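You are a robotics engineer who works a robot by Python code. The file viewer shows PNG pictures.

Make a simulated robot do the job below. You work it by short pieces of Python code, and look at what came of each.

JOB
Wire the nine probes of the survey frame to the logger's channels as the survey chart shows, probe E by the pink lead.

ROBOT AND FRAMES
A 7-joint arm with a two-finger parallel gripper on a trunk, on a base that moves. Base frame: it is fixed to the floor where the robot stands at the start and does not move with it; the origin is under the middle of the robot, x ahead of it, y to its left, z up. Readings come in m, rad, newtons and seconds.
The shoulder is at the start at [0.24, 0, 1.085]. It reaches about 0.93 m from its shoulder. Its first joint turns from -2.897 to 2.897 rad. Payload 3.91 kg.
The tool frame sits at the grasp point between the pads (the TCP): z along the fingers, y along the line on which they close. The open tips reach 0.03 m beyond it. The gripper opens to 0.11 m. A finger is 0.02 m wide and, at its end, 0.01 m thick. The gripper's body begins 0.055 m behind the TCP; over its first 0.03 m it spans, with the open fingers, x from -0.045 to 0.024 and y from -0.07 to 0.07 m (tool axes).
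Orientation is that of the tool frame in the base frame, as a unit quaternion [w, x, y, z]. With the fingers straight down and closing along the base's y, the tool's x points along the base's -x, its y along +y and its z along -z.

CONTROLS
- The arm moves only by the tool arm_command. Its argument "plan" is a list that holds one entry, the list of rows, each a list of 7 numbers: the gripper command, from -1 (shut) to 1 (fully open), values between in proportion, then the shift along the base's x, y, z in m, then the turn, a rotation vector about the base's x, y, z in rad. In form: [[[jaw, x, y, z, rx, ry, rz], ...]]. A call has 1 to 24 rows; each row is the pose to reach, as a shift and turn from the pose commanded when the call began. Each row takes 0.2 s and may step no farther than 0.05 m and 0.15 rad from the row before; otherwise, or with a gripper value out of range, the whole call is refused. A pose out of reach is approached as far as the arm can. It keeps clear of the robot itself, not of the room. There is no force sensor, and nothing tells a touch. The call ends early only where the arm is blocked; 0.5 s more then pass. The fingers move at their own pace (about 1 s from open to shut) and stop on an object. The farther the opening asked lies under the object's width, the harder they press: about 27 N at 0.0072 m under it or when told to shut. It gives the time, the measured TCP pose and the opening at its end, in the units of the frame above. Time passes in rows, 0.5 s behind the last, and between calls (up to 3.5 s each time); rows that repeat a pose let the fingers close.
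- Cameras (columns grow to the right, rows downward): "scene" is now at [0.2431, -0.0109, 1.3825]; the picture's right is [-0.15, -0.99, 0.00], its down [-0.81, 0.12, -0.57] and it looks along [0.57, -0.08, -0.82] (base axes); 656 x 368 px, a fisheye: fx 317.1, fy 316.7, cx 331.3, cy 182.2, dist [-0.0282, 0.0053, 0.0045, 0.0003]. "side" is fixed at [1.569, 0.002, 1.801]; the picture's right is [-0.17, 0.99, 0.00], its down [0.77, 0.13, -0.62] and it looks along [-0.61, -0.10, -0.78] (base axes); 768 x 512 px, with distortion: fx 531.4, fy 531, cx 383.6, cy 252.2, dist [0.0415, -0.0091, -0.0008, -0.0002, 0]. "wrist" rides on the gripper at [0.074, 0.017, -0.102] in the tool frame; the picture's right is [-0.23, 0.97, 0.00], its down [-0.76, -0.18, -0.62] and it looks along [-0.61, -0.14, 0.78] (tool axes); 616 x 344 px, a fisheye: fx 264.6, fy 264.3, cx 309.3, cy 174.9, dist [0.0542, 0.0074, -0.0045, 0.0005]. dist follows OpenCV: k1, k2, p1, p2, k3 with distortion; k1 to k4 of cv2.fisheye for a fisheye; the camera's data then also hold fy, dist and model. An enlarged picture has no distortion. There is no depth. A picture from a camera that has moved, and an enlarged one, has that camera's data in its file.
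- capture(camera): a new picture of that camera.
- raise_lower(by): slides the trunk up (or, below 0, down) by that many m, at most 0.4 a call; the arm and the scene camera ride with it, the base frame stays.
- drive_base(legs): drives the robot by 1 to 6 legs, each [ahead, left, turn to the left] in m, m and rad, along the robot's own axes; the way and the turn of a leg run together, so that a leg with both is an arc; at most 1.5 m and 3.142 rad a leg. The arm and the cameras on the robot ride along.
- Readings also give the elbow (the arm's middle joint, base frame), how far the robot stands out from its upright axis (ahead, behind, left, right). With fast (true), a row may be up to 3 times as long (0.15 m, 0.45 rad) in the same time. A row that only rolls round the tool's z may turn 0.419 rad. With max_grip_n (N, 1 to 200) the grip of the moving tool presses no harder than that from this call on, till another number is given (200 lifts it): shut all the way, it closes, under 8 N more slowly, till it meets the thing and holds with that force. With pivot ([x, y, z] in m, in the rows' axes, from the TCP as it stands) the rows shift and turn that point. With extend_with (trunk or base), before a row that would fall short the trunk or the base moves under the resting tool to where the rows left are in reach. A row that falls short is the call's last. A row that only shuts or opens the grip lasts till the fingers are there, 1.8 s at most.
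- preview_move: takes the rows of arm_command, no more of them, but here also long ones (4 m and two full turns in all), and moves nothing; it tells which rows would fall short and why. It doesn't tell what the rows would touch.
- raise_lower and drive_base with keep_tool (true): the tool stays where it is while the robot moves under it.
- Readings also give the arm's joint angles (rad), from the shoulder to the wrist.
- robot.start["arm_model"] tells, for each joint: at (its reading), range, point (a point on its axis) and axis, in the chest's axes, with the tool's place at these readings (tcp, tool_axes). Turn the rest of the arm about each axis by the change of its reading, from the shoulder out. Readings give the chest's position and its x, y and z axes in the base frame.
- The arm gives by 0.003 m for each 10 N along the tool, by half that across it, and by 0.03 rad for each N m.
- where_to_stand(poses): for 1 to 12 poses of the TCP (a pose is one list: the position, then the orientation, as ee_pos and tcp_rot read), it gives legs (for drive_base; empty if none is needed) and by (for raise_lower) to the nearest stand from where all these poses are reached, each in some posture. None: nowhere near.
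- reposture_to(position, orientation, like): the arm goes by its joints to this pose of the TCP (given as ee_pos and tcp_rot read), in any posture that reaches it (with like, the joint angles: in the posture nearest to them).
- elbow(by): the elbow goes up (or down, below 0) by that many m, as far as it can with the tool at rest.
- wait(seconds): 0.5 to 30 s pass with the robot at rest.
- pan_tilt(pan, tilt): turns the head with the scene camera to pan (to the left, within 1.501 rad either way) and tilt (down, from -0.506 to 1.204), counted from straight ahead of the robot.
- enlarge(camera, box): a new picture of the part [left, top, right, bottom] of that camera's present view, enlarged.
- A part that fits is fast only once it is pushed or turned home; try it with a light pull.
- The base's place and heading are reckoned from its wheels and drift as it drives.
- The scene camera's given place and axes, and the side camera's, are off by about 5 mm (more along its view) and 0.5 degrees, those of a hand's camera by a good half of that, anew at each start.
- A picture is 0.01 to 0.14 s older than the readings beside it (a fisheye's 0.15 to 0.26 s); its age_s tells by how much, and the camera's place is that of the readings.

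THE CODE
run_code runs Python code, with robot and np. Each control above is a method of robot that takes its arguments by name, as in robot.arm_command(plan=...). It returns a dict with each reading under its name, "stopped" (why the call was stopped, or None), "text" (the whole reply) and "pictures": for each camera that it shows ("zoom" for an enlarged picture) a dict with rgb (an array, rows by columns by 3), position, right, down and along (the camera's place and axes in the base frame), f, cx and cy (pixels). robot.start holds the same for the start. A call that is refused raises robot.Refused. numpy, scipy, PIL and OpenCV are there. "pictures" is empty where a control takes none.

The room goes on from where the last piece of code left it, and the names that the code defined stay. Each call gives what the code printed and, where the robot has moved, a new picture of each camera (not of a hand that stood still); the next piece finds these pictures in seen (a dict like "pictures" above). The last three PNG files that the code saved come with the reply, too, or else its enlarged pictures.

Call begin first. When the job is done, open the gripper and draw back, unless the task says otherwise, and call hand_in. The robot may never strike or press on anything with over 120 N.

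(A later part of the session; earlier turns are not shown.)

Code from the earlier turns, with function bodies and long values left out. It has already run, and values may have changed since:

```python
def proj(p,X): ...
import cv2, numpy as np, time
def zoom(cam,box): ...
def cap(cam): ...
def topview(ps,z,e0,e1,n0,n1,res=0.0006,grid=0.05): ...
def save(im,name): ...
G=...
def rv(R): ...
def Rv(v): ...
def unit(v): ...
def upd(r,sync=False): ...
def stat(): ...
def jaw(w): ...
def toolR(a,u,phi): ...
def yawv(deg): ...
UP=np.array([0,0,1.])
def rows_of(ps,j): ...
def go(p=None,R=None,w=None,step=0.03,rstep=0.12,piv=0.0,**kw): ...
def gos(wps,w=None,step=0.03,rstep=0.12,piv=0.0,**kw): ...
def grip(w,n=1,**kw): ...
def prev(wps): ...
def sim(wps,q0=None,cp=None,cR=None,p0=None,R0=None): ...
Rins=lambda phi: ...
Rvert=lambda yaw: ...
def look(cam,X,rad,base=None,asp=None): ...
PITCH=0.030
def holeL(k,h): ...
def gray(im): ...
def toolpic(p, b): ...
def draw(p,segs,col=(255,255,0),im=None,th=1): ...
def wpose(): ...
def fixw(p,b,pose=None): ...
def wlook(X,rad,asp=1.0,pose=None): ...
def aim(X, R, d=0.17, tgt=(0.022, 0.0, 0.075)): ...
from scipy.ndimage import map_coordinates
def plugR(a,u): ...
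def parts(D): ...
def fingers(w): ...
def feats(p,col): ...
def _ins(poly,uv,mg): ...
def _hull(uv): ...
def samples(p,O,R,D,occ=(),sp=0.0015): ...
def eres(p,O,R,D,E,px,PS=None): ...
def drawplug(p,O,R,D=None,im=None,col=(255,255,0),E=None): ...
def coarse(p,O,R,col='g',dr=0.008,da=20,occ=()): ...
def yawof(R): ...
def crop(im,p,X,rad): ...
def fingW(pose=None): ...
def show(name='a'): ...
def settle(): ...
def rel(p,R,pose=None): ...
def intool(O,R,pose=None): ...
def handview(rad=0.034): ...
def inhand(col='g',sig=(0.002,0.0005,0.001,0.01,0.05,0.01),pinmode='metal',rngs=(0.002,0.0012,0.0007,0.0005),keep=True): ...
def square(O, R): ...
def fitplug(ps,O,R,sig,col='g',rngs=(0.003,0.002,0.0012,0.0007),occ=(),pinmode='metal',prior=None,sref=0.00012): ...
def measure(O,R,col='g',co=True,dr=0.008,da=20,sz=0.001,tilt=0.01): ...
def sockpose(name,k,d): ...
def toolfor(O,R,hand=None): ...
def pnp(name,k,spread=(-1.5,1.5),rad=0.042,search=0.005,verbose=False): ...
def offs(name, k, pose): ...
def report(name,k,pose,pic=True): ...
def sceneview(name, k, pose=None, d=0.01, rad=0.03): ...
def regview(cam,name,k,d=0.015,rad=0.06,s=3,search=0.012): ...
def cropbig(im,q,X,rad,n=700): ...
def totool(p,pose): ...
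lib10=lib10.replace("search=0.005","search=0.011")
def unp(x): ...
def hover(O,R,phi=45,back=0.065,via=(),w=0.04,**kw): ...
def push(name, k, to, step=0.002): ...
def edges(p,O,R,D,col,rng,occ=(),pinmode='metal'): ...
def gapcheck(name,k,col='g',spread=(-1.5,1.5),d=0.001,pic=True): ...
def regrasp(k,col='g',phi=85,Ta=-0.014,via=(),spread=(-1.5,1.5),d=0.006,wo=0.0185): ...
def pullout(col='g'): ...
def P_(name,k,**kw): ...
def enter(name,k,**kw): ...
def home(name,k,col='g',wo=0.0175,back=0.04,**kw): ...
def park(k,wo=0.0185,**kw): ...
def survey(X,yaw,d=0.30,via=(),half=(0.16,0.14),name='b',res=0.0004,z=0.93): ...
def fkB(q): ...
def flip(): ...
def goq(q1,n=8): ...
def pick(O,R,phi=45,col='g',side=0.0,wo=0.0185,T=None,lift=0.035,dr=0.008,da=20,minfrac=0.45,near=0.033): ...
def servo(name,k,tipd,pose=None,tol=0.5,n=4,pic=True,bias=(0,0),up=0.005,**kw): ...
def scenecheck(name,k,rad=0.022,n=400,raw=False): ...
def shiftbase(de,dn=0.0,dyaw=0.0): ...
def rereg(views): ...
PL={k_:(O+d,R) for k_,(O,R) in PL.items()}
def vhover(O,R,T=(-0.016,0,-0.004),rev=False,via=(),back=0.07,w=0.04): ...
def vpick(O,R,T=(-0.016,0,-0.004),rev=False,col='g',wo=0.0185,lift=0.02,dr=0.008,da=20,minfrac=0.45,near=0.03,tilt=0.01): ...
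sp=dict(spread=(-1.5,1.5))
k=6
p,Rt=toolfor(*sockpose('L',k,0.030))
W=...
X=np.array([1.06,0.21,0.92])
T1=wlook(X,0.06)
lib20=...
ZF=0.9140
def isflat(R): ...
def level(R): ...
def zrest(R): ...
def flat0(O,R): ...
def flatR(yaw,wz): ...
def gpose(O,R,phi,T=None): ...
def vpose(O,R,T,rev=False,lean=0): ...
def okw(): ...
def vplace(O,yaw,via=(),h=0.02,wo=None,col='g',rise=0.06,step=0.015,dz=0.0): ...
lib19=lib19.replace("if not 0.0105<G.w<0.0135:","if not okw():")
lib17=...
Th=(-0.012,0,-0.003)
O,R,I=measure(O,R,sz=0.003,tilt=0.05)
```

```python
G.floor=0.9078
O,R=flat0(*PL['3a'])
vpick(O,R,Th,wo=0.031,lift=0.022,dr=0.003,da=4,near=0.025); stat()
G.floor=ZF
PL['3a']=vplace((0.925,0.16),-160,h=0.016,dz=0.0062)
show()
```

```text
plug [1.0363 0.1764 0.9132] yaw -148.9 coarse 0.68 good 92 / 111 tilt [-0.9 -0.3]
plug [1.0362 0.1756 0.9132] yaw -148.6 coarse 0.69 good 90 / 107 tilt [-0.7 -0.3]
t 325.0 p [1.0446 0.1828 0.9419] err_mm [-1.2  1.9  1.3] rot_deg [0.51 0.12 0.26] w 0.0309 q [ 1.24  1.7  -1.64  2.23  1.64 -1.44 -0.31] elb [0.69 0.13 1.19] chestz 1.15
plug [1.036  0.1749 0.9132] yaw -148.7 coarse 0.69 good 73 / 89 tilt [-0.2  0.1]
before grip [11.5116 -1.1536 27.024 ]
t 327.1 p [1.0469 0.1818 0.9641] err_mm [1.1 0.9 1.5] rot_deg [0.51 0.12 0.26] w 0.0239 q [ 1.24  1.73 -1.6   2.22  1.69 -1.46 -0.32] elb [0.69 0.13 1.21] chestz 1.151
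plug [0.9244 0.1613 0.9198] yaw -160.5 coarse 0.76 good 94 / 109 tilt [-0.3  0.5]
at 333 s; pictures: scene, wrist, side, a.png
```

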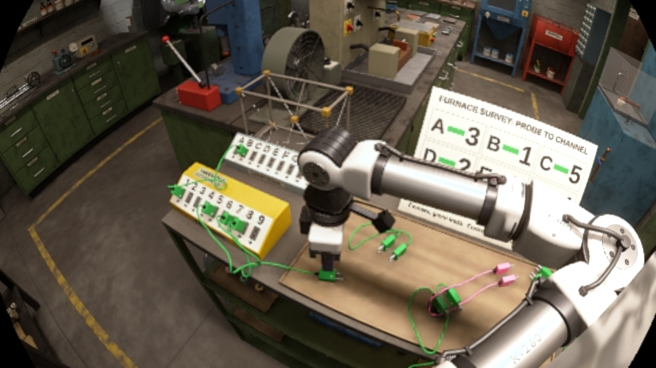

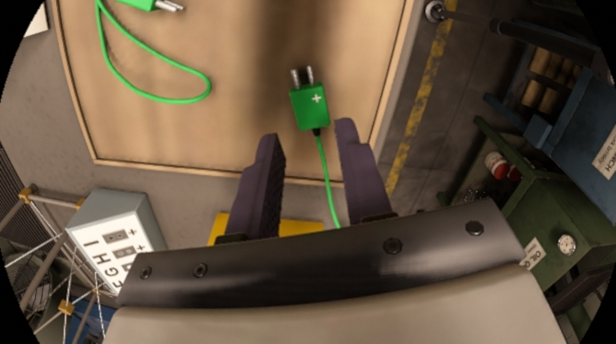

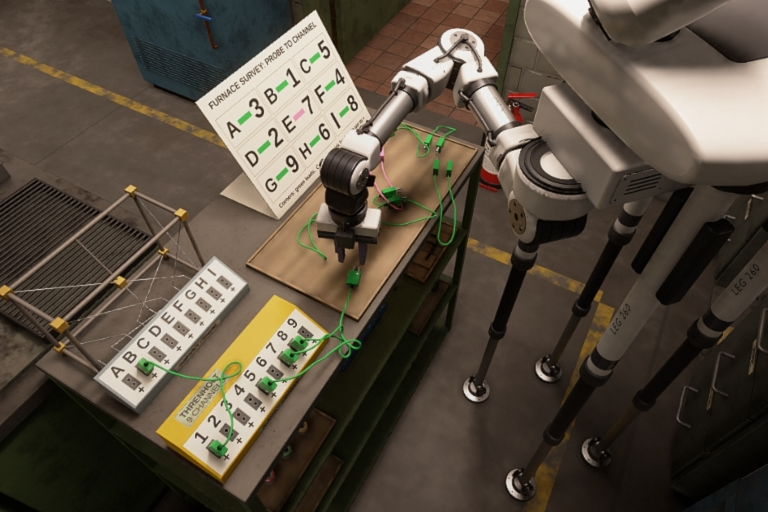

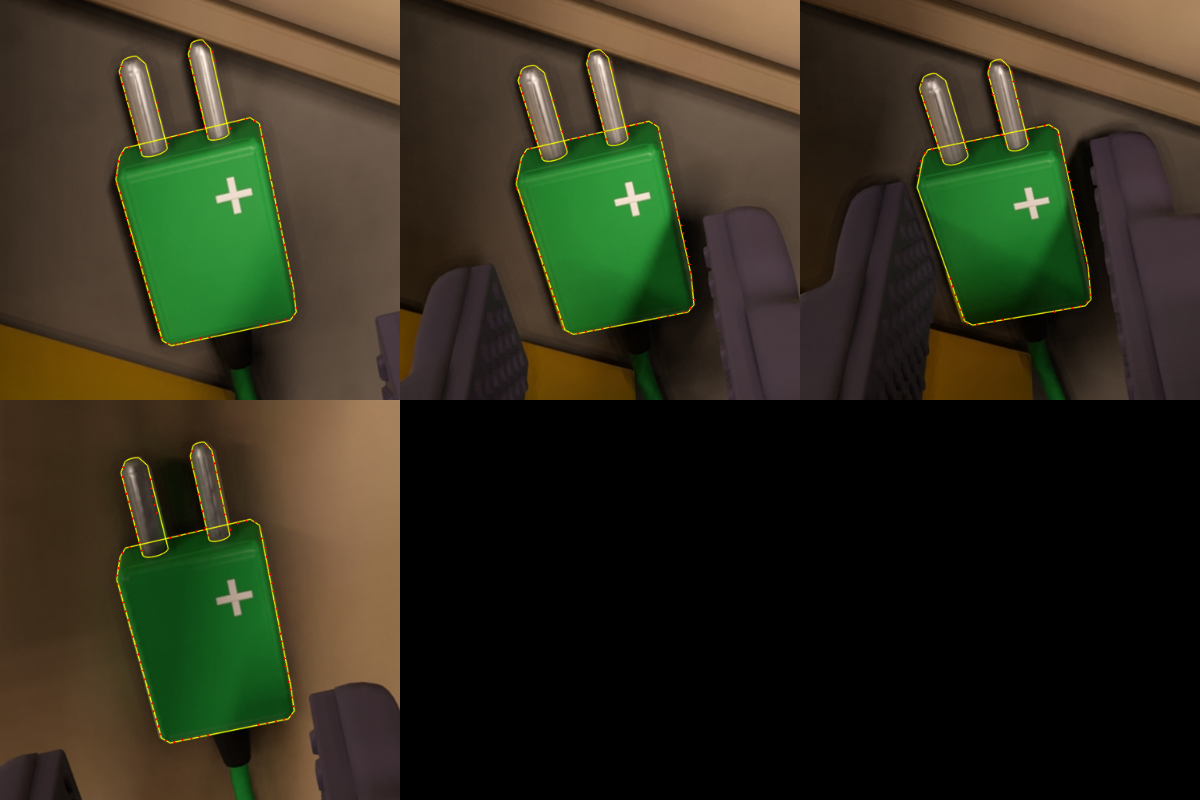

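```python
go(G.p+UP*0.12); shiftbase(0,0,20)
r=robot.pan_tilt(pan=-0.6,tilt=0.78); upd(r)
def register(poses):
    vs=[]; es=[]
    for p,R,nm,kk in poses:
        go(p,R,w=0.11); settle(); ps=pnp(nm,kk,spread=(-2,0,2),search=0.013); es.append(G.mp-G.p)
        if ps is None: continue
        print(G.pn['n'],(wpose()[0]-ps[0])*1e3,np.degrees(rv(wpose()[1]@ps[1].T)),es[-1]*1e3); vs.append((wpose(),ps))
    d=rereg(vs); m=np.mean(es,0)*[0.7,0.7,0]; G.p=G.p+m
    for n in 'LF': G.pan[n]=(G.pan[n][0]+m/2,G.pan[n][1])
    return d+m/2
d=register((([1.19,0.13,1.13],Rins(65),'L',5),([1.17,0.05,1.09],Rins(90),'F',5),([1.14,0.13,1.12],Rins(65),'L',6)))
PL['3a']=(PL['3a'][0]+d,PL['3a'][1]); stat()
O,R=PL['3a']; Tf=np.array([-0.014,0,0.0015]); pg,Rg=gpose(O,R,50,Tf); hd=(Rg.T@(O-pg),Rg.T@R)
p9,R9=toolfor(*sockpose('L',8,0.03),hand=hd); print(p9,R9)
sim([([1.05,0.16,1.1],Rvert(-140)),(pg-Rg[:,2]*0.065,Rg),(pg,Rg),(pg+UP*0.08,Rg),([1.0,0.2,1.06],Rv(0.5*rv(R9@Rg.T))@Rg),(p9,R9),toolfor(*sockpose('L',8,0.005),hand=hd)])
print(np.degrees(rv(R9@Rg.T)))
save(cap('side')['rgb'][:8,:8],'a')
```

```text
drove None [0.0253 0.0422 0.0011] base [0.6216 0.6348 0.    ] -22.284285280654757
t 336.0 p [1.0783 0.3014 1.1262] err_mm [ 0.2 -0.5  0.6] rot_deg [0.2  0.32 0.28] w 0.0309 q [ 1.63  1.9  -1.18  2.22  2.08 -1.67 -0.42] elb [0.73 0.23 1.28] chestz 1.151
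8 [-1.1568 -1.2382  0.0949] [-0.021  -0.1269 -0.0748] [3.8663 1.6668 2.4   ]
14 [ 0.0687  0.1336 -0.9883] [ 0.0115  0.005  -0.0647] [-1.4837 -1.3074  0.    ]
6 [-0.0259 -0.0809 -0.1764] [ 0.0119 -0.0589 -0.166 ] [ 0.8797 -0.6983  2.    ]
rereg [-0.3713 -0.3952 -0.3566] -0.1018439985020937
t 343.2 p [1.1409 0.1293 1.122 ] err_mm [ 0.1 -0.6  2. ] rot_deg [-0.27  0.48  0.25] w 0.1101 q [ 1.43  1.81 -1.32  1.71  1.75 -1.78 -1.65] elb [0.8  0.2  1.24] chestz 1.147
[1.0898 0.2039 1.0118] [[-0.771   0.0128  0.6366]
 [-0.3099  0.8658 -0.3928]
 [-0.5563 -0.5001 -0.6636]]
[1.05 0.16 1.1 ] q [ 1.71  1.79 -1.3   1.94  1.88 -1.73 -0.79] err 0.0 elb [0.7  0.23 1.24] wr [1.05 0.16 1.31]
[1.006 0.19  0.983] q [ 1.32  1.98 -1.94  2.05  1.69 -1.94 -0.12] err 0.0 elb [0.83 0.21 1.28] wr [1.15 0.24 1.11]
[0.959 0.173 0.941] q [ 1.43  1.91 -2.    2.1   1.55 -1.9  -0.14] err 0.0 elb [0.79 0.2  1.25] wr [1.11 0.23 1.07]
[0.959 0.173 1.021] q [ 1.49  2.06 -1.86  2.12  1.68 -1.95 -0.23] err 0.0 elb [0.78 0.23 1.31] wr [1.11 0.23 1.15]
[1.   0.2  1.06] q [ 1.89  1.87 -1.34  2.37  1.59 -1.6  -0.14] err 0.0 elb [0.65 0.26 1.26] wr [1.01 0.27 1.25]
[1.09  0.204 1.012] q [ 2.03  1.41 -1.52  2.53  0.98 -1.07  0.02] err 0.0 elb [0.6  0.28 1.09] wr [0.96 0.28 1.15]
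[1.09  0.191 0.99 ] q [ 2.04  1.38 -1.58  2.49  0.93 -1.03 -0.02] err 0.0 elb [0.6  0.29 1.08] wr [0.96 0.27 1.13]
[ -8.9126 -89.6188   7.5666]
at 343 s; pictures: scene, wrist, side, a.png
```

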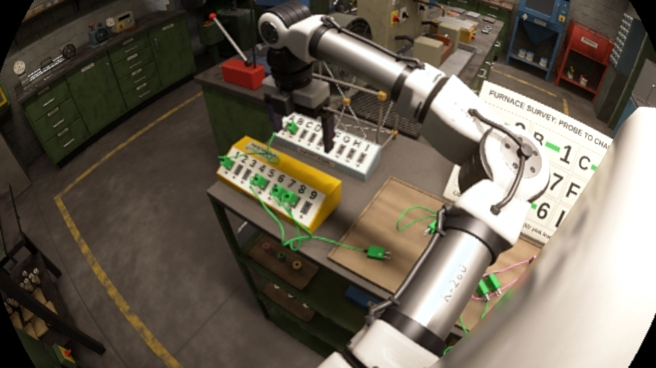

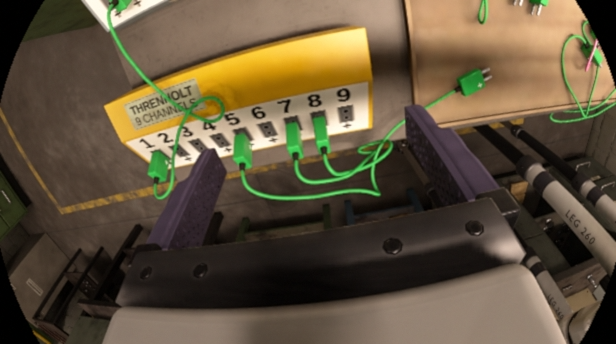

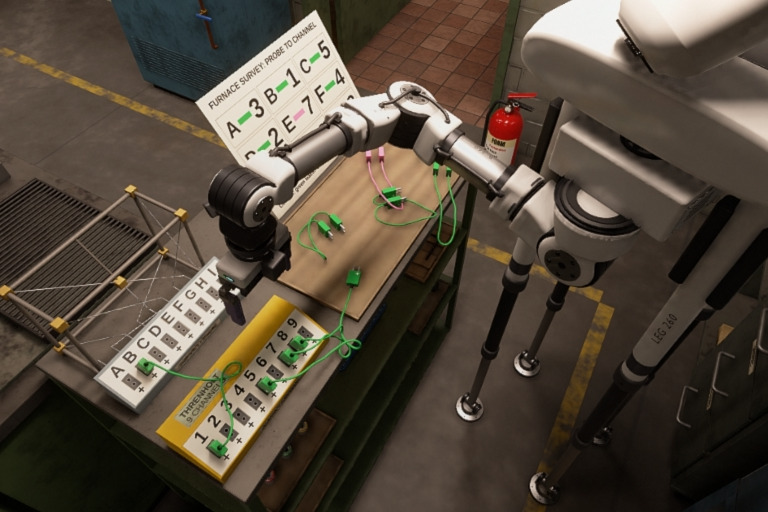

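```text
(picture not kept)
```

```python
O,R=PL['3a']
p_,R_=gpose(O,R,50,Tf); H=p_-R_[:,2]*0.065
gos([([1.05,0.16,1.1],Rvert(-140)),(H+UP*0.03,R_),(H,R_)],w=0.045); settle(); stat()
pick(O,R,50,T=Tf,wo=0.031,dr=0.006,da=8); show()
```

```text
t 347.5 p [1.0067 0.1894 0.9814] err_mm [ 0.5 -0.4 -1.6] rot_deg [0.37 0.19 0.29] w 0.045 q [ 1.31  1.98 -1.96  2.04  1.7  -1.93 -0.13] elb [0.84 0.21 1.28] chestz 1.15
plug [0.9248 0.1636 0.9199] yaw -160.8 coarse 0.82 good 101 / 102 tilt [0.2 0.3]
plug [0.9249 0.1622 0.9198] yaw -160.7 coarse 0.76 good 91 / 102 tilt [-0.6 -0.1]
t 351.8 p [0.9586 0.1722 0.9431] err_mm [-0.9 -1.7  2.1] rot_deg [ 0.64  0.33 -0.12] w 0.0309 q [ 1.4   1.95 -2.04  2.09  1.58 -1.85 -0.14] elb [0.8  0.21 1.27] chestz 1.149
plug [0.9247 0.1628 0.9193] yaw -160.8 coarse 0.79 good 79 / 89 tilt [0.2 0. ]
before grip [ 5.6019  1.5369 42.0993]
in hand [ 4.9334 -0.1888 42.2272] phi 49.1 d [-0.33  0.76  0.21  0.08  0.08 -0.6 ] sd [0.1  0.28 0.08 0.27 0.16 0.57] good 49 / 55 w 0.024
at 354 s; pictures: scene, wrist, side, a.png
```

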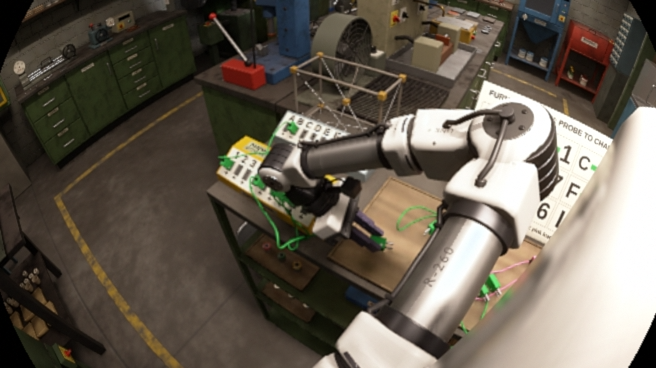

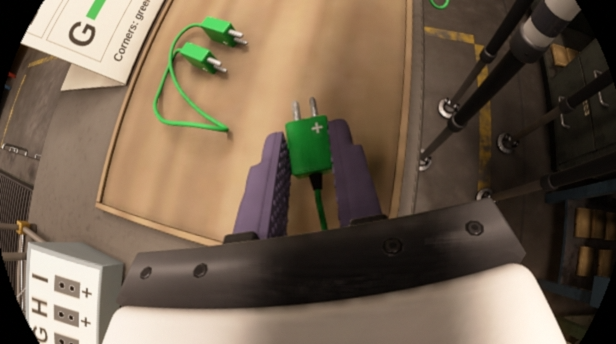

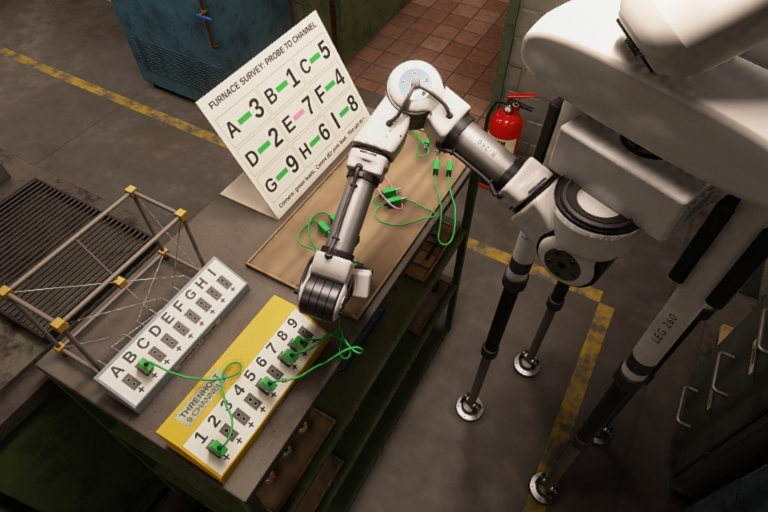

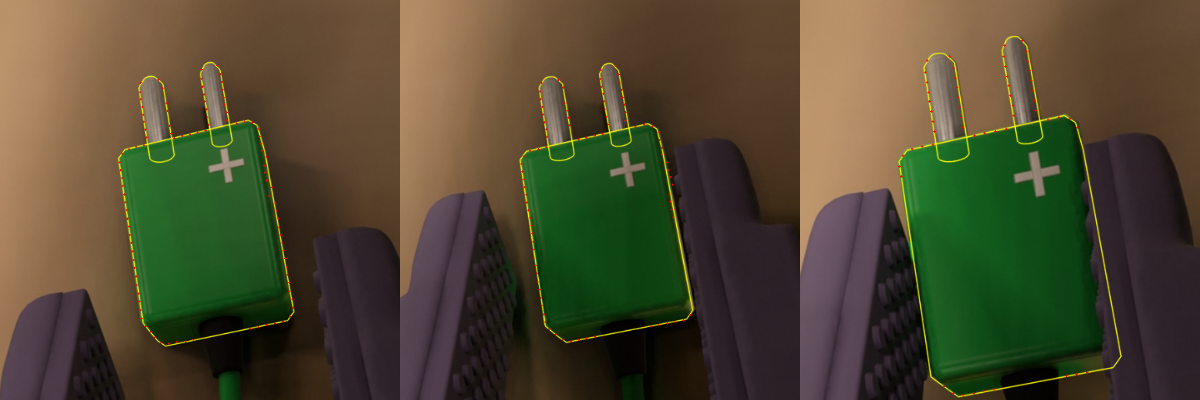

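```python
lib10=lib10.replace("if len(hs)<3:","if len(hs)<2:"); 
_sv=servo; exec(lib10); servo=_sv
k=8; sp=dict(spread=(0,))
p9,R9=toolfor(*sockpose('L',8,0.027))
gos([(G.p+UP*0.04,None),([1.0,0.19,1.05],Rv(0.5*rv(R9@G.R.T))@G.R),(p9+[-0.02,0.0,0.02],R9),(p9,R9)],step=0.018,rstep=0.09); settle(); stat()
G.pose=pnp('L',8,spread=(0,),verbose=True)
if G.pose is None: G.pose=wpose()
report('L',8,G.pose)
def othercheck(cam,name,k,rad=0.025,n=400,search=0.015):
    tp,tR=G.pose; q=regview(cam,name,k,search=search,rad=0.075); X=tp+tR@G.hand[0]
    G.ims.append(cropbig(drawplug(q,X,tR@G.hand[1]),q,X,rad,n))
othercheck('scene','L',8); othercheck('side','L',8,search=0.02); show()
```

```text
t 358.9 p [1.0471 0.1996 1.0341] err_mm [-39.5  -2.2  26.6] rot_deg [ 1.52 12.58 -0.71] w 0.024 q [ 2.05  1.48 -1.38  2.51  1.23 -1.27 -0.11] elb [0.6  0.29 1.13] chestz 1.151
pnp: only 0 holes
tip [24.81  6.19 20.68] ang [-0.7 -5.6  2.8] holes 6 rms 0.04 sd [0.42 0.41 0.36]
scene reg [(8, 0), (8, 1)] [-0.1591  0.9821 -0.7297] [0.035  0.0328 0.0113]
side reg [(8, 0), (8, 1)] [-8.2783 -3.0389  4.7565] [0.0082 0.0081 0.033 ]
at 359 s; pictures: scene, wrist, side, a.png
```

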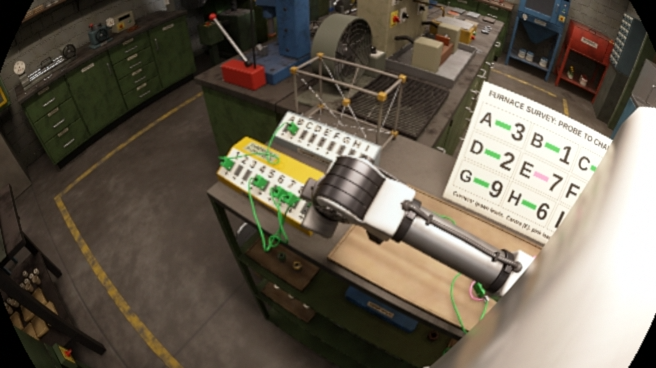

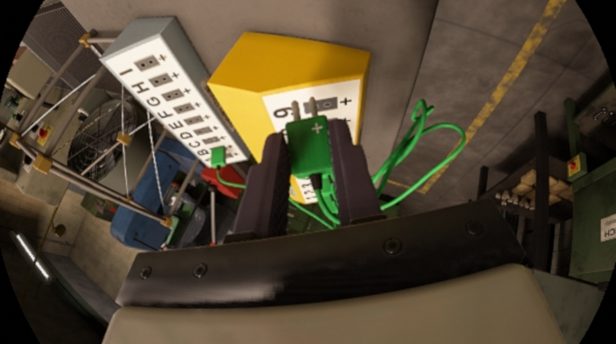

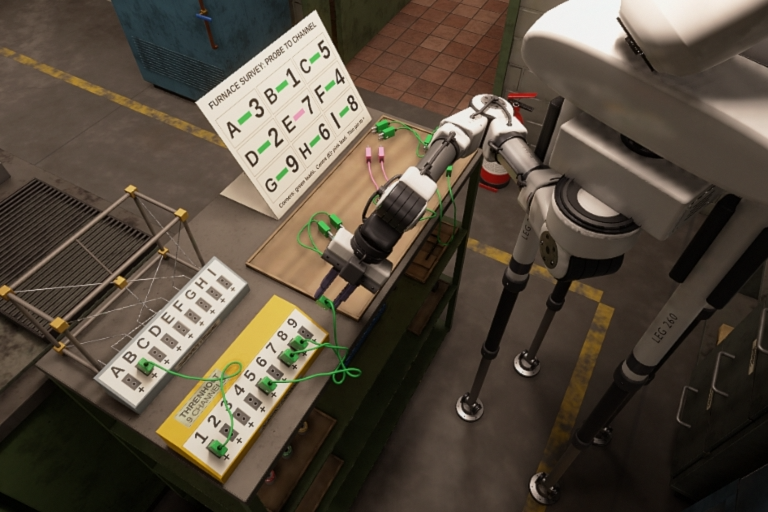

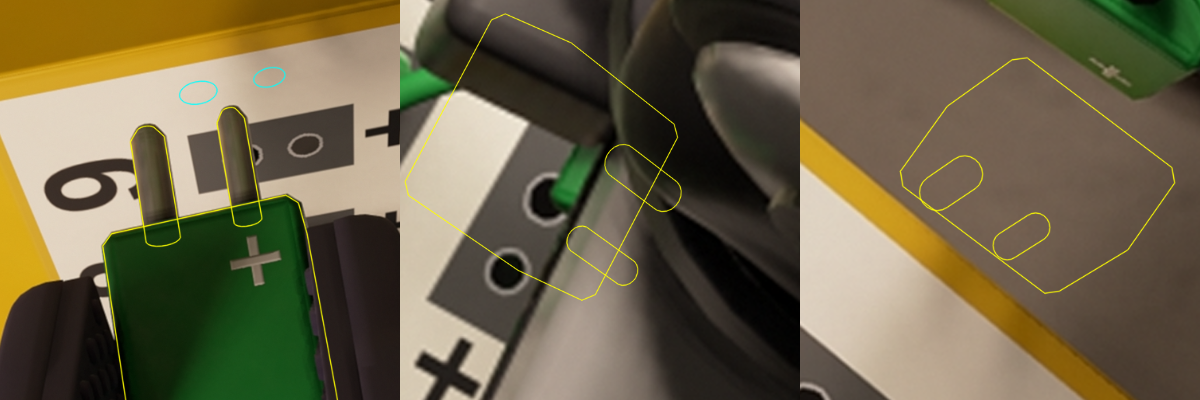

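```python
lib21 = r'''
def run(ps,w=None,**kw):
    if w is not None: G.jw=w
    while ps:
        n=min(24,len(ps))
        while n>1 and max(np.linalg.norm(rv(R@G.R.T)) for _,R in ps[:n])>2.9: n-=1
        ch,ps=ps[:n],ps[n:]
        r=robot.arm_command(plan=[rows_of(ch,jaw(G.jw))],**kw)
        G.p,G.R=ch[-1][0].copy(),ch[-1][1].copy(); upd(r); G.txt=r['text']
        if r['stopped'] or 'short' in r['text'] or np.linalg.norm(G.mp-G.p)>0.013 or np.linalg.norm(rv(G.mR@G.R.T))>0.05:
            print('STOPPED',r['stopped'],r['text']); stat(); upd(r,True); raise RuntimeError('stopped')
    return r
'''
exec(lib21)
upd(G.r,True)
print(prev([(p9+[-0.02,0.0,0.02],R9),(p9,R9)]))
print(prev([(p9,R9)]))
print(prev([toolfor(*sockpose('L',8,0.005))]))
save(np.zeros((4,4,3),np.uint8),'a')
```

```text
every row is in reach
every row is in reach
every row is in reach
at 359 s; pictures: scene, wrist, side
```

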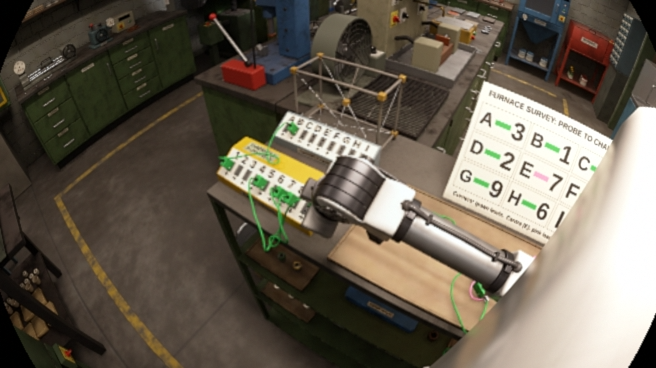

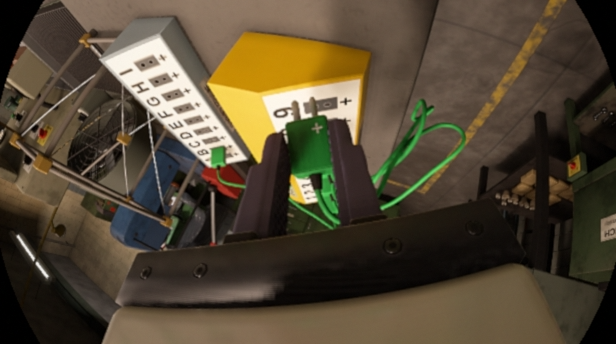

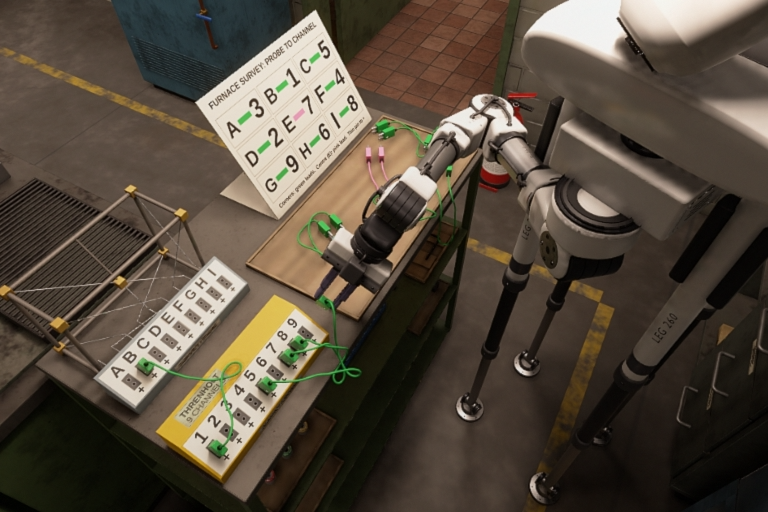

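```python
def sync(n=0):
    G.p=G.p+(G.mp-G.p)*0.7; G.R=Rv(rv(G.mR@G.R.T)*0.7)@G.R
go(p9+[0.0,0.0,0.015],R9,step=0.012,rstep=0.06); settle(); stat(); print(G.txt[-200:]); sync()
go(p9,R9,step=0.008); settle(); stat()
G.pose=pnp('L',8,spread=(0,),verbose=True)
if G.pose is None: G.pose=wpose()
report('L',8,G.pose)
othercheck('scene','L',8); othercheck('side','L',8,search=0.02); show()
```

```text
t 360.7 p [1.0866 0.1999 1.0227] err_mm [-0.  -1.9  0.2] rot_deg [-0.42  0.37  0.13] w 0.024 q [ 2.04  1.33 -1.47  2.52  1.   -1.13 -0.06] elb [0.6  0.29 1.07] chestz 1.151
-0.736]
stands out: [0.628, 0.34, 0.34, 0.398]
chest position: [0.9054, 0.2898, 1.151]
chest axes: [[0.7426, -0.6697, 0.0001], [0.6697, 0.7426, 0.0], [0.0, 0.0001, 1.0]]
head pan, tilt: [-0.599, 0.78]
t 362.1 p [1.0851 0.2023 1.0078] err_mm [-1.5  0.6  0.3] rot_deg [-0.17  0.01  0.05] w 0.024 q [ 2.05  1.27 -1.5   2.53  0.96 -1.14 -0.08] elb [0.6  0.3  1.05] chestz 1.148
pnp: only 0 holes
tip [ 0.73 -0.11 12.24] ang [0.1 0.  0. ] holes 6 rms 0.04 sd [0.42 0.41 0.36]
at 362 s; pictures: scene, wrist, side, a.png
```

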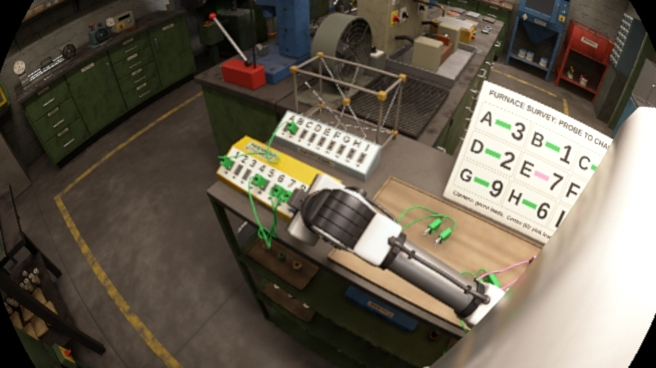

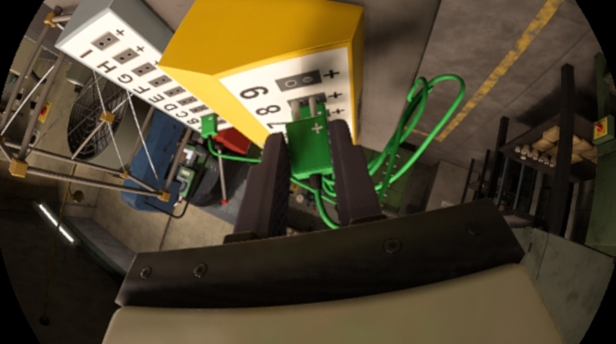

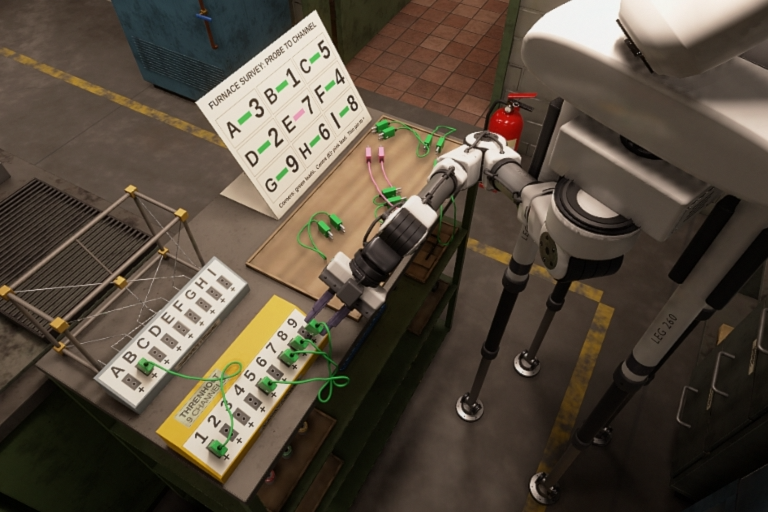

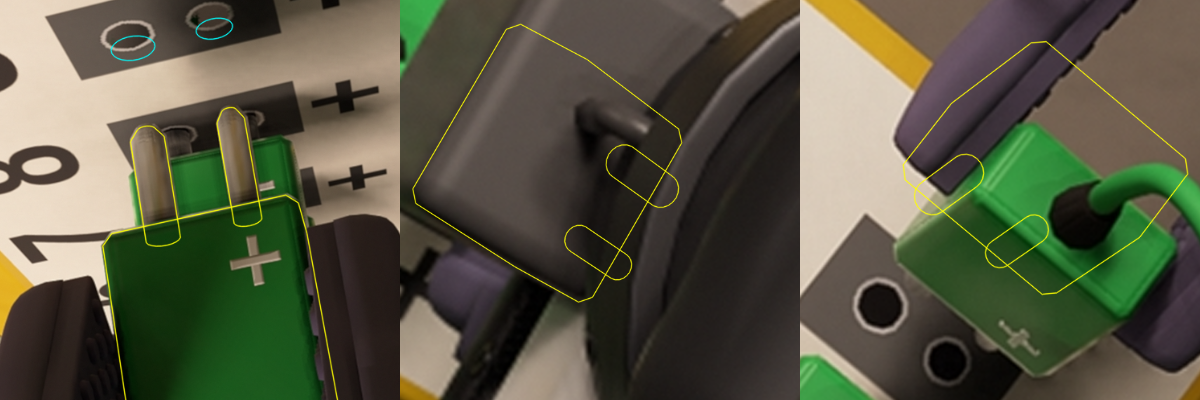

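```python
lib22 = r'''
RW,RH=0.00825,0.0140
def pnprect(name,k,ks=None,rad=0.04,start=None,verbose=False):
    O,Rp=G.pan[name]; b=cap('wrist'); pose=wpose(); bf=fixw(b,b,pose); H,W=b['rgb'].shape[:2]; ks=ks or [k]
    X=O+Rp@[(np.mean(ks)-4)*PITCH,0,0]; u,v=proj(bf,X)[0]; h=b['f']*rad/np.linalg.norm(X-bf['position'])
    p=toolpic(zoom('wrist',[max(0,u-h),max(0,v-h*.8),min(W,u+h),min(H,v+h*.8)]),b); g=np.log(cv2.GaussianBlur(gray(p['rgb']),(0,0),0.8)+8)
    L=[];T=[]
    for kk in ks:
        c=np.array([(kk-4)*PITCH,0,0])
        for sg in(-1,1):
            for t in np.linspace(-0.8,0.8,12): L.append(c+[sg*RW,t*RH,0]); T.append([sg,0,0])
            for t in np.linspace(-0.7,0.7,8): L.append(c+[t*RW,sg*RH,0]); T.append([0,sg,0])
    XS=O+np.array(L)@Rp.T; NO=np.array(T)@Rp.T; TG=np.cross(NO,Rp[:,2]); tp,tR=pose; piv=np.array([0,0,0.03]); px=p['f']/np.linalg.norm(X-bf['position'])
    def P(x):
        R=tR@Rv(x[3:]); return tp+tR@(piv+x[:3])-R@piv,R
    def pr(x,Y):
        a,R=P(x); return proj(p,(Y-a)@R)
    x=np.zeros(6); hh=np.array([1e-5]*3+[1e-4]*3); sig=np.array([.002,.002,.002,.003,.003,.008])
    occ=[_hull(proj(p,V)) for V in fingers(G.w)]
    if G.jw<0.005: occ+=[_hull(proj(p,G.hand[0]+V@G.hand[1].T)) for V in parts(G.dim)]
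    for rng in (0.004,0.002,0.001,0.0006):
        uv=pr(x,XS); t=pr(x,XS+TG*1e-3)-uv; nr=np.stack([t[:,1],-t[:,0]],1); nr/=np.linalg.norm(nr,axis=1,keepdims=True); nr*=np.sign(((pr(x,XS+NO*1e-3)-uv)*nr).sum(1))[:,None]
        s=np.arange(-rng*px,rng*px,0.25); A=uv[:,None]+(s[None,:,None]+1.5)*nr[:,None]; B=A-3*nr[:,None]
        ia=np.exp(map_coordinates(g,[A[...,1],A[...,0]],order=1,mode='nearest')); ib=np.exp(map_coordinates(g,[B[...,1],B[...,0]],order=1,mode='nearest'))
        d=ia-ib; j=d.argmax(1); n=np.arange(len(j)); E=uv+s[j][:,None]*nr; ok=(ia[n,j]/ib[n,j]>1.3)&(j>0)&(j<len(s)-1)
        for hl in occ: ok&=~_ins(hl,E,0.0008*px)
        f=lambda x:((pr(x,XS[ok])-E[ok])*nr[ok]).sum(1)/px
        r=f(x); J=np.stack([(f(x+np.eye(6)[i]*hh[i])-r)/hh[i] for i in range(6)],1); x0=x.copy()
        for sc in np.geomspace(rng/2,max(0.00008,rng/10),8):
            rr=r+J@(x-x0); w=1/(1+(rr/sc/1.5)**2)/sc**2*0.5; Hs=(J.T*w)@J+np.diag(1/sig**2); x=x-np.linalg.solve(Hs,(J.T*w)@rr+x/sig**2)
    r=f(x); good=int((abs(r)<0.00015).sum()); G.pn=dict(n=good,rms=float(np.median(abs(r))),sd=np.sqrt(np.diag(np.linalg.inv(Hs))),x=x)
    if verbose: print(G.pn,len(XS))
    return P(x) if good>=16 else None
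def P_(name,k,rect=None,**kw):
    pose=pnprect(name,k,rect) if rect else pnp(name,k,**kw)
    if not rect and (pose is None or G.pn['n']<4): pose=pnp(name,k,spread=(-3,-1,1,3)) or pose
    if pose is None: raise RuntimeError('no holes')
    G.pose=pose; return pose
def sidecheck(name,k,rad=0.025,n=400,off=(-0.00828,-0.00304,0.00476)):
    tp,tR=G.pose; X=tp+tR@G.hand[0]; p=look('side',X-np.array(off),0.06,asp=1); p['position']=p['position']+off; s=3
    q=dict(p,rgb=cv2.resize(p['rgb'],None,fx=s,fy=s,interpolation=cv2.INTER_CUBIC),f=p['f']*s,cx=(p['cx']+.5)*s-.5,cy=(p['cy']+.5)*s-.5)
    im=drawplug(q,X,tR@G.hand[1]); O,Rp=G.pan[name]; th=np.linspace(0,2*np.pi,25)
    for h,r in((0,.0029),(1,.0024)):
        c=O+(holeL(k,h)+np.stack([r*np.cos(th),r*np.sin(th),0*th],1))@Rp.T; cv2.polylines(im,[np.round(proj(q,c)*16).astype(np.int32)],True,(0,255,255),1,cv2.LINE_AA,4)
    G.ims.append(cropbig(im,q,X,rad,n))
'''
exec(lib22)
G.pose=pnprect('L',8,verbose=True); report('L',8,G.pose); sidecheck('L',8); show()
```

```text
{'n': 40, 'rms': 1.9252678117285463e-05, 'sd': array([0.0001, 0.0001, 0.0003, 0.0028, 0.0022, 0.0028]), 'x': array([-0.0022,  0.0003,  0.0009,  0.0001, -0.0005, -0.0019])} 40
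tip [-1.5  -0.36 13.01] ang [0.2 0.  0.1] holes 40 rms 0.02 sd [0.11 0.11 0.3 ]
at 362 s; pictures: a.png
```

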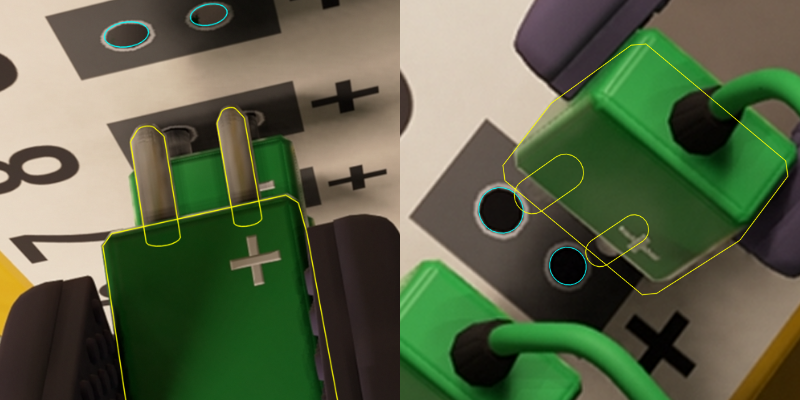

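```python
def nudge(mm):
    Oh,Rh=G.hand; G.hand=(Oh+unit(Oh+Rh@[0.012,0,0]-G.het)*mm*1e-3,Rh)
nudge(-2.1)
sp=dict(rect=[8])
servo('L',8,0.003,G.pose,**sp); sidecheck('L',8); stat(); show()
```

```text
tip [-0.54 -0.34  3.29] ang [0.2 0.  0. ] holes 34 rms 0.01 sd [0.12 0.09 0.3 ]
tip [0.09 0.84 2.57] ang [ 0.1 -0.   0. ] holes 35 rms 0.01 sd [0.12 0.09 0.3 ]
tip [ 0.01 -0.32  2.82] ang [0.1 0.  0. ] holes 34 rms 0.02 sd [0.12 0.09 0.3 ]
tip [ 0.01 -0.32  2.82] ang [0.1 0.  0. ] holes 34 rms 0.02 sd [0.12 0.09 0.3 ]
t 366.0 p [1.0859 0.1961 0.9989] err_mm [-0.5 -0.1  0.7] rot_deg [-0.27 -0.01  0.02] w 0.024 q [ 2.06  1.19 -1.51  2.51  0.94 -1.18 -0.15] elb [0.61 0.3  1.02] chestz 1.149
at 366 s; pictures: scene, wrist, side, a.png
```

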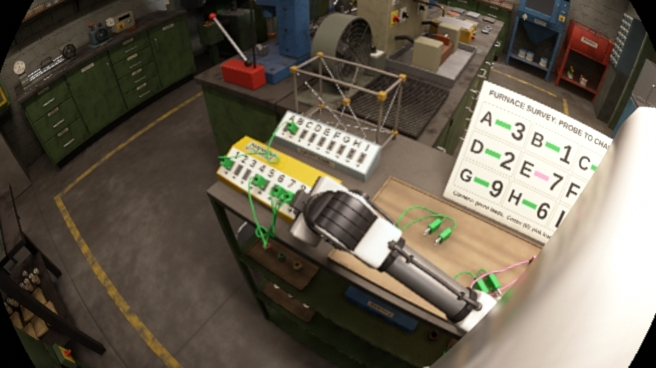

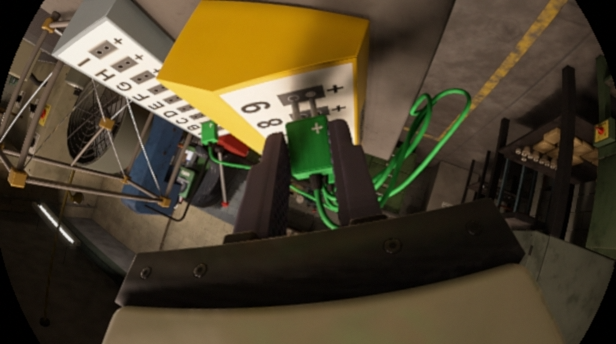

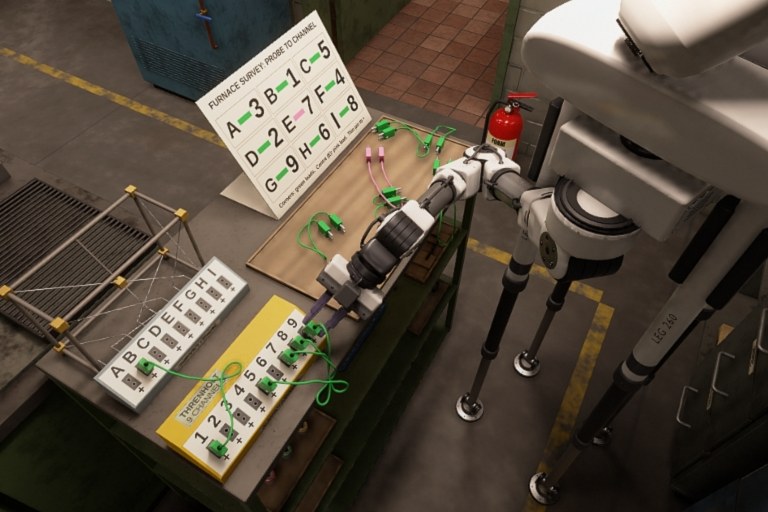

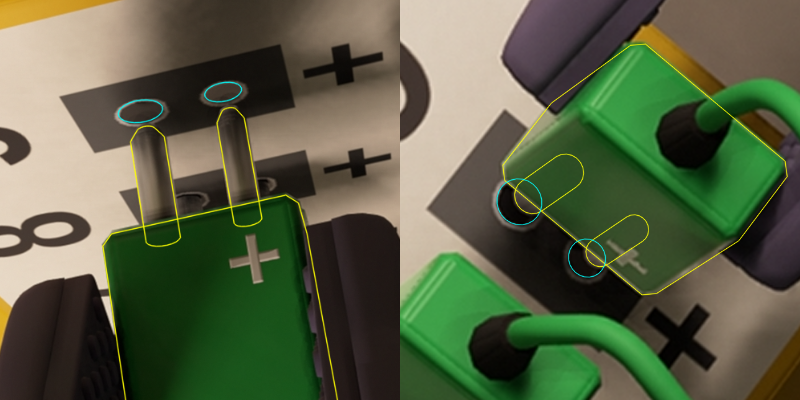

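```python
N=G.pan['L'][1][:,2]; enter('L',8,**sp)
go(G.ins-N*0.0105,step=0.002); settle(); report('L',8,P_('L',8,**sp),False); stat()
go(G.ins-N*0.0095); grip(0.034,2); go(G.p-G.R[:,2]*0.012+[0,-0.0,0.0],step=0.006)
r=robot.elbow(by=0.12); upd(r); stat()
gos([(G.p+[-0.022,0,0.022],None),([1.06,0.16,1.06],Rv(0.5*rv(Rvert(-150)@G.R.T))@G.R),([1.10,0.15,1.11],Rvert(-150)),([1.14,0.16,1.12],Rins(60))],step=0.015,rstep=0.09); settle(); stat()
save(np.hstack([look('scene',[1.15,0.24,0.94],0.13,asp=1)['rgb'][100:612,:],zoom('side',[250,300,380,430])['rgb'][:,100:668]]),'c')
```

```text
cmd 5.5 tip [-0.07 -0.16 -4.18] ang [0.1 0.2 0.1] holes 30 rms 0.02 sd [0.13 0.07 0.31]
tip [-0.11  0.2  -8.99] ang [ 0.  -0.   0.1] holes 24 rms 0.01 sd [0.15 0.07 0.31]
t 369.1 p [1.0855 0.1902 0.9886] err_mm [-0.8  0.6  1.9] rot_deg [-0.05  0.08  0.09] w 0.024 q [ 2.06  1.12 -1.51  2.49  0.91 -1.21 -0.21] elb [0.62 0.31 1.  ] chestz 1.15
t 372.1 p [1.0792 0.1951 0.9959] err_mm [0.6 0.3 0.5] rot_deg [-0.15  0.06  0.06] w 0.034 q [ 2.06  0.94 -1.42  2.52  0.91 -1.37 -0.33] elb [0.64 0.33 0.94] chestz 1.15
t 379.4 p [1.1401 0.1616 1.121 ] err_mm [0.1 1.6 1. ] rot_deg [ 0.   -0.   -0.36] w 0.034 q [ 1.44  1.8  -1.31  1.74  1.85 -1.78 -1.58] elb [0.79 0.2  1.24] chestz 1.149
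at 379 s; pictures: scene, wrist, side, c.png
```

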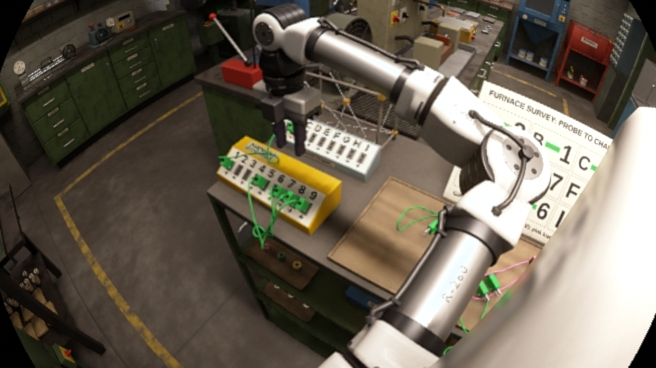

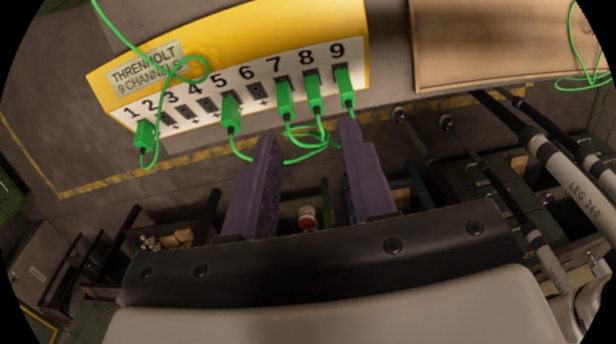

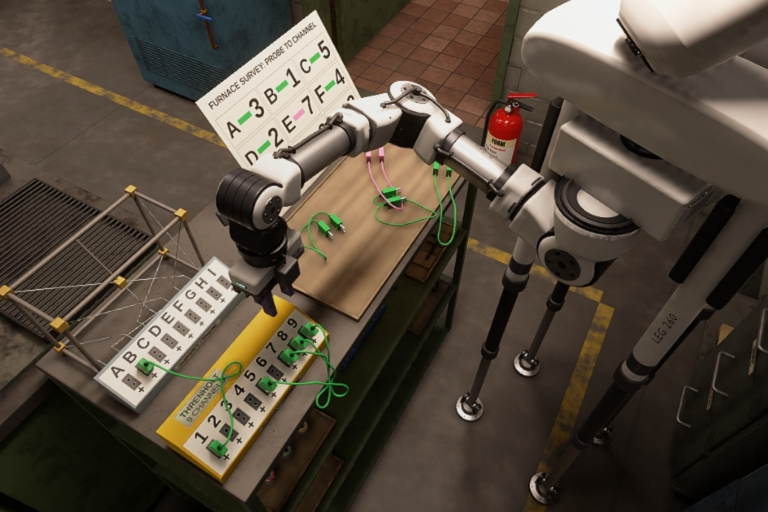

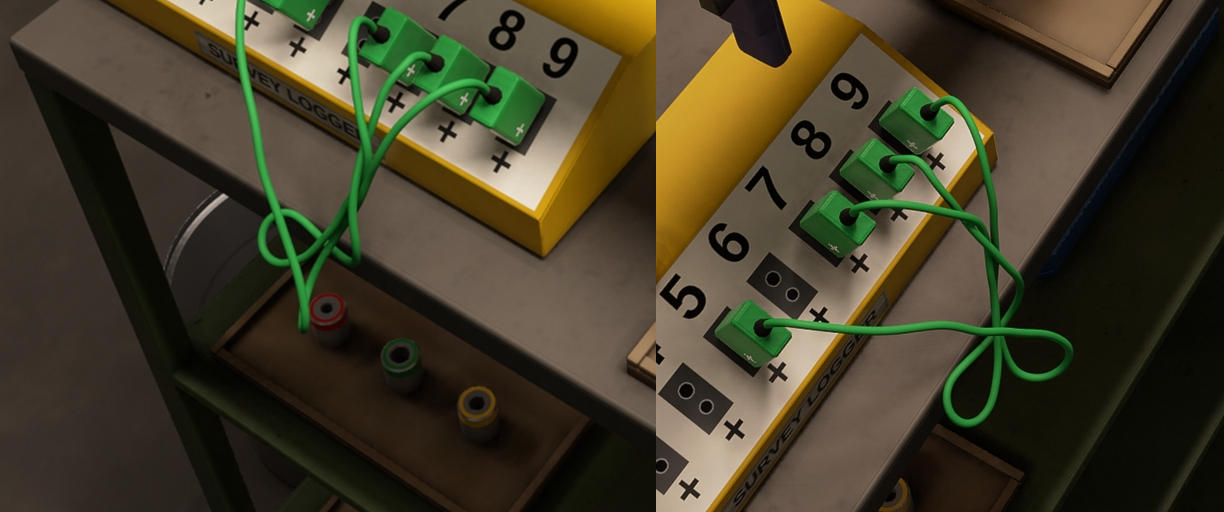

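```python
lib23 = r'''
def gapcheck(name,k,col='g',d=0.001,pic=True,**kw):
    pose=P_(name,k,**kw)
    O,R=sockpose(name,k,d); p=wlook(O+R@[-0.012,0,0],0.034,pose=pose)
    O1,R1,I=fitplug(p,O,R,(0.004,0.0002,0.0002,0.005,0.008,0.005),col,occ=fingW(pose),rngs=(0.004,0.002,0.0012,0.0007))
    g=d-I['x'][0]; print(name,k,'gap %.2f mm'%(g*1e3),'sd %.2f'%(I['sd'][0]*1e3),'good',I['good'],'/',I['tot'])
    if pic: G.ims.append(crop(drawplug(p,O1,R1,E=I['E'][0][0]),p,O+R@[-0.012,0,0],0.03))
    return g
def regrasp(k,col='g',phi=85,T=(-0.018,0,0.002),T2=(-0.015,0,0),via=(),d=0.006,wo=0.0175,phi0=58,name='L',**kw):
    O,R=sockpose(name,k,d); p,Rt=gpose(O,R,phi0,T)
    gos(list(via)+[(p-Rt[:,2]*0.07,Rt),(p-Rt[:,2]*0.04,Rt)],w=wo); settle()
    g=gapcheck(name,k,col,d,**kw); O,R=sockpose(name,k,g); pd,Rd=gpose(O,R,phi0,T); z=Rd[:,2]
    for i in range(3):
        p,Rt=rel(pd,Rd,G.pose); gos([(p-z*0.034,Rt),(p-z*0.023,Rt)],step=0.008); settle(); P_(name,k,**kw)
        er=Rd.T@(G.pose[0]-(pd-z*0.023))*1e3; print('near',er.round(2))
        if abs(er[1])<0.7: break
    go(G.p+z*(0.023-er[2]*1e-3),step=0.008); settle(); P_(name,k,**kw); print('around',(Rd.T@(G.pose[0]-pd)*1e3).round(2))
    if phi!=phi0:
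        pd,Rd=gpose(O,R,phi,T2); go(*rel(pd,Rd,G.pose),rstep=0.08,piv=0.03); settle(); P_(name,k,**kw); print('turned',(Rd.T@(G.pose[0]-pd)*1e3).round(2))
    dp=pd-G.pose[0]
    if abs(dp@Rd[:,1])>0.0012 or np.linalg.norm(dp)>0.003: go(G.p+dp*0.8); settle()
    grip(0.0,2,max_grip_n=25); settle(); stat()
    if not okw(): raise RuntimeError('odd width')
    P_(name,k,**kw); G.hand=square(*intool(O,R,G.pose)); print('hand',G.hand[0]*1e3,intool(O,R,G.pose)[0][1]*1e3); G.hand_prior=G.hand
def pullout(col='g',name='L'):
    N=G.pan[name][1][:,2]; go(G.p+N*0.016,step=0.004); go(G.p+N*0.012,step=0.01); settle(); stat()
    inhand(col,sig=(0.0005,0.00015,0.0003,0.005,0.008,0.005),keep=True)
'''
exec(lib23)
regrasp(6,phi=58,spread=(-2.5,-0.5)); pullout(); show()
```

```text
L 6 gap 5.86 mm sd 0.18 good 50 / 72
near [ 0.77  0.82 -0.68]
near [-0.71 -1.38  0.05]
near [0.75 0.9  0.25]
around [ 1.22  0.97 -1.56]
t 388.7 p [1.1682 0.1761 1.0063] err_mm [ 0.  -1.   0.7] rot_deg [ 0.05 -0.37 -0.34] w 0.0117 q [ 1.39  1.67 -1.48  1.82  1.72 -1.62 -1.5 ] elb [0.81 0.19 1.19] chestz 1.146
hand [ 6.694  0.    48.013] -0.613108207331452
t 391.1 p [1.1688 0.1912 1.0293] err_mm [ 0.4  0.1 -0.5] rot_deg [ 0.05 -0.37 -0.34] w 0.0117 q [ 1.39  1.7  -1.44  1.84  1.76 -1.65 -1.47] elb [0.81 0.19 1.2 ] chestz 1.146
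in hand [ 6.5095 -0.0522 47.939 ] phi 58.0 d [-0.16  0.05 -0.11  0.21  0.02  0.01] sd [0.18 0.07 0.25 0.23 0.42 0.18] good 20 / 31 w 0.0117
at 391 s; pictures: scene, wrist, side, a.png
```

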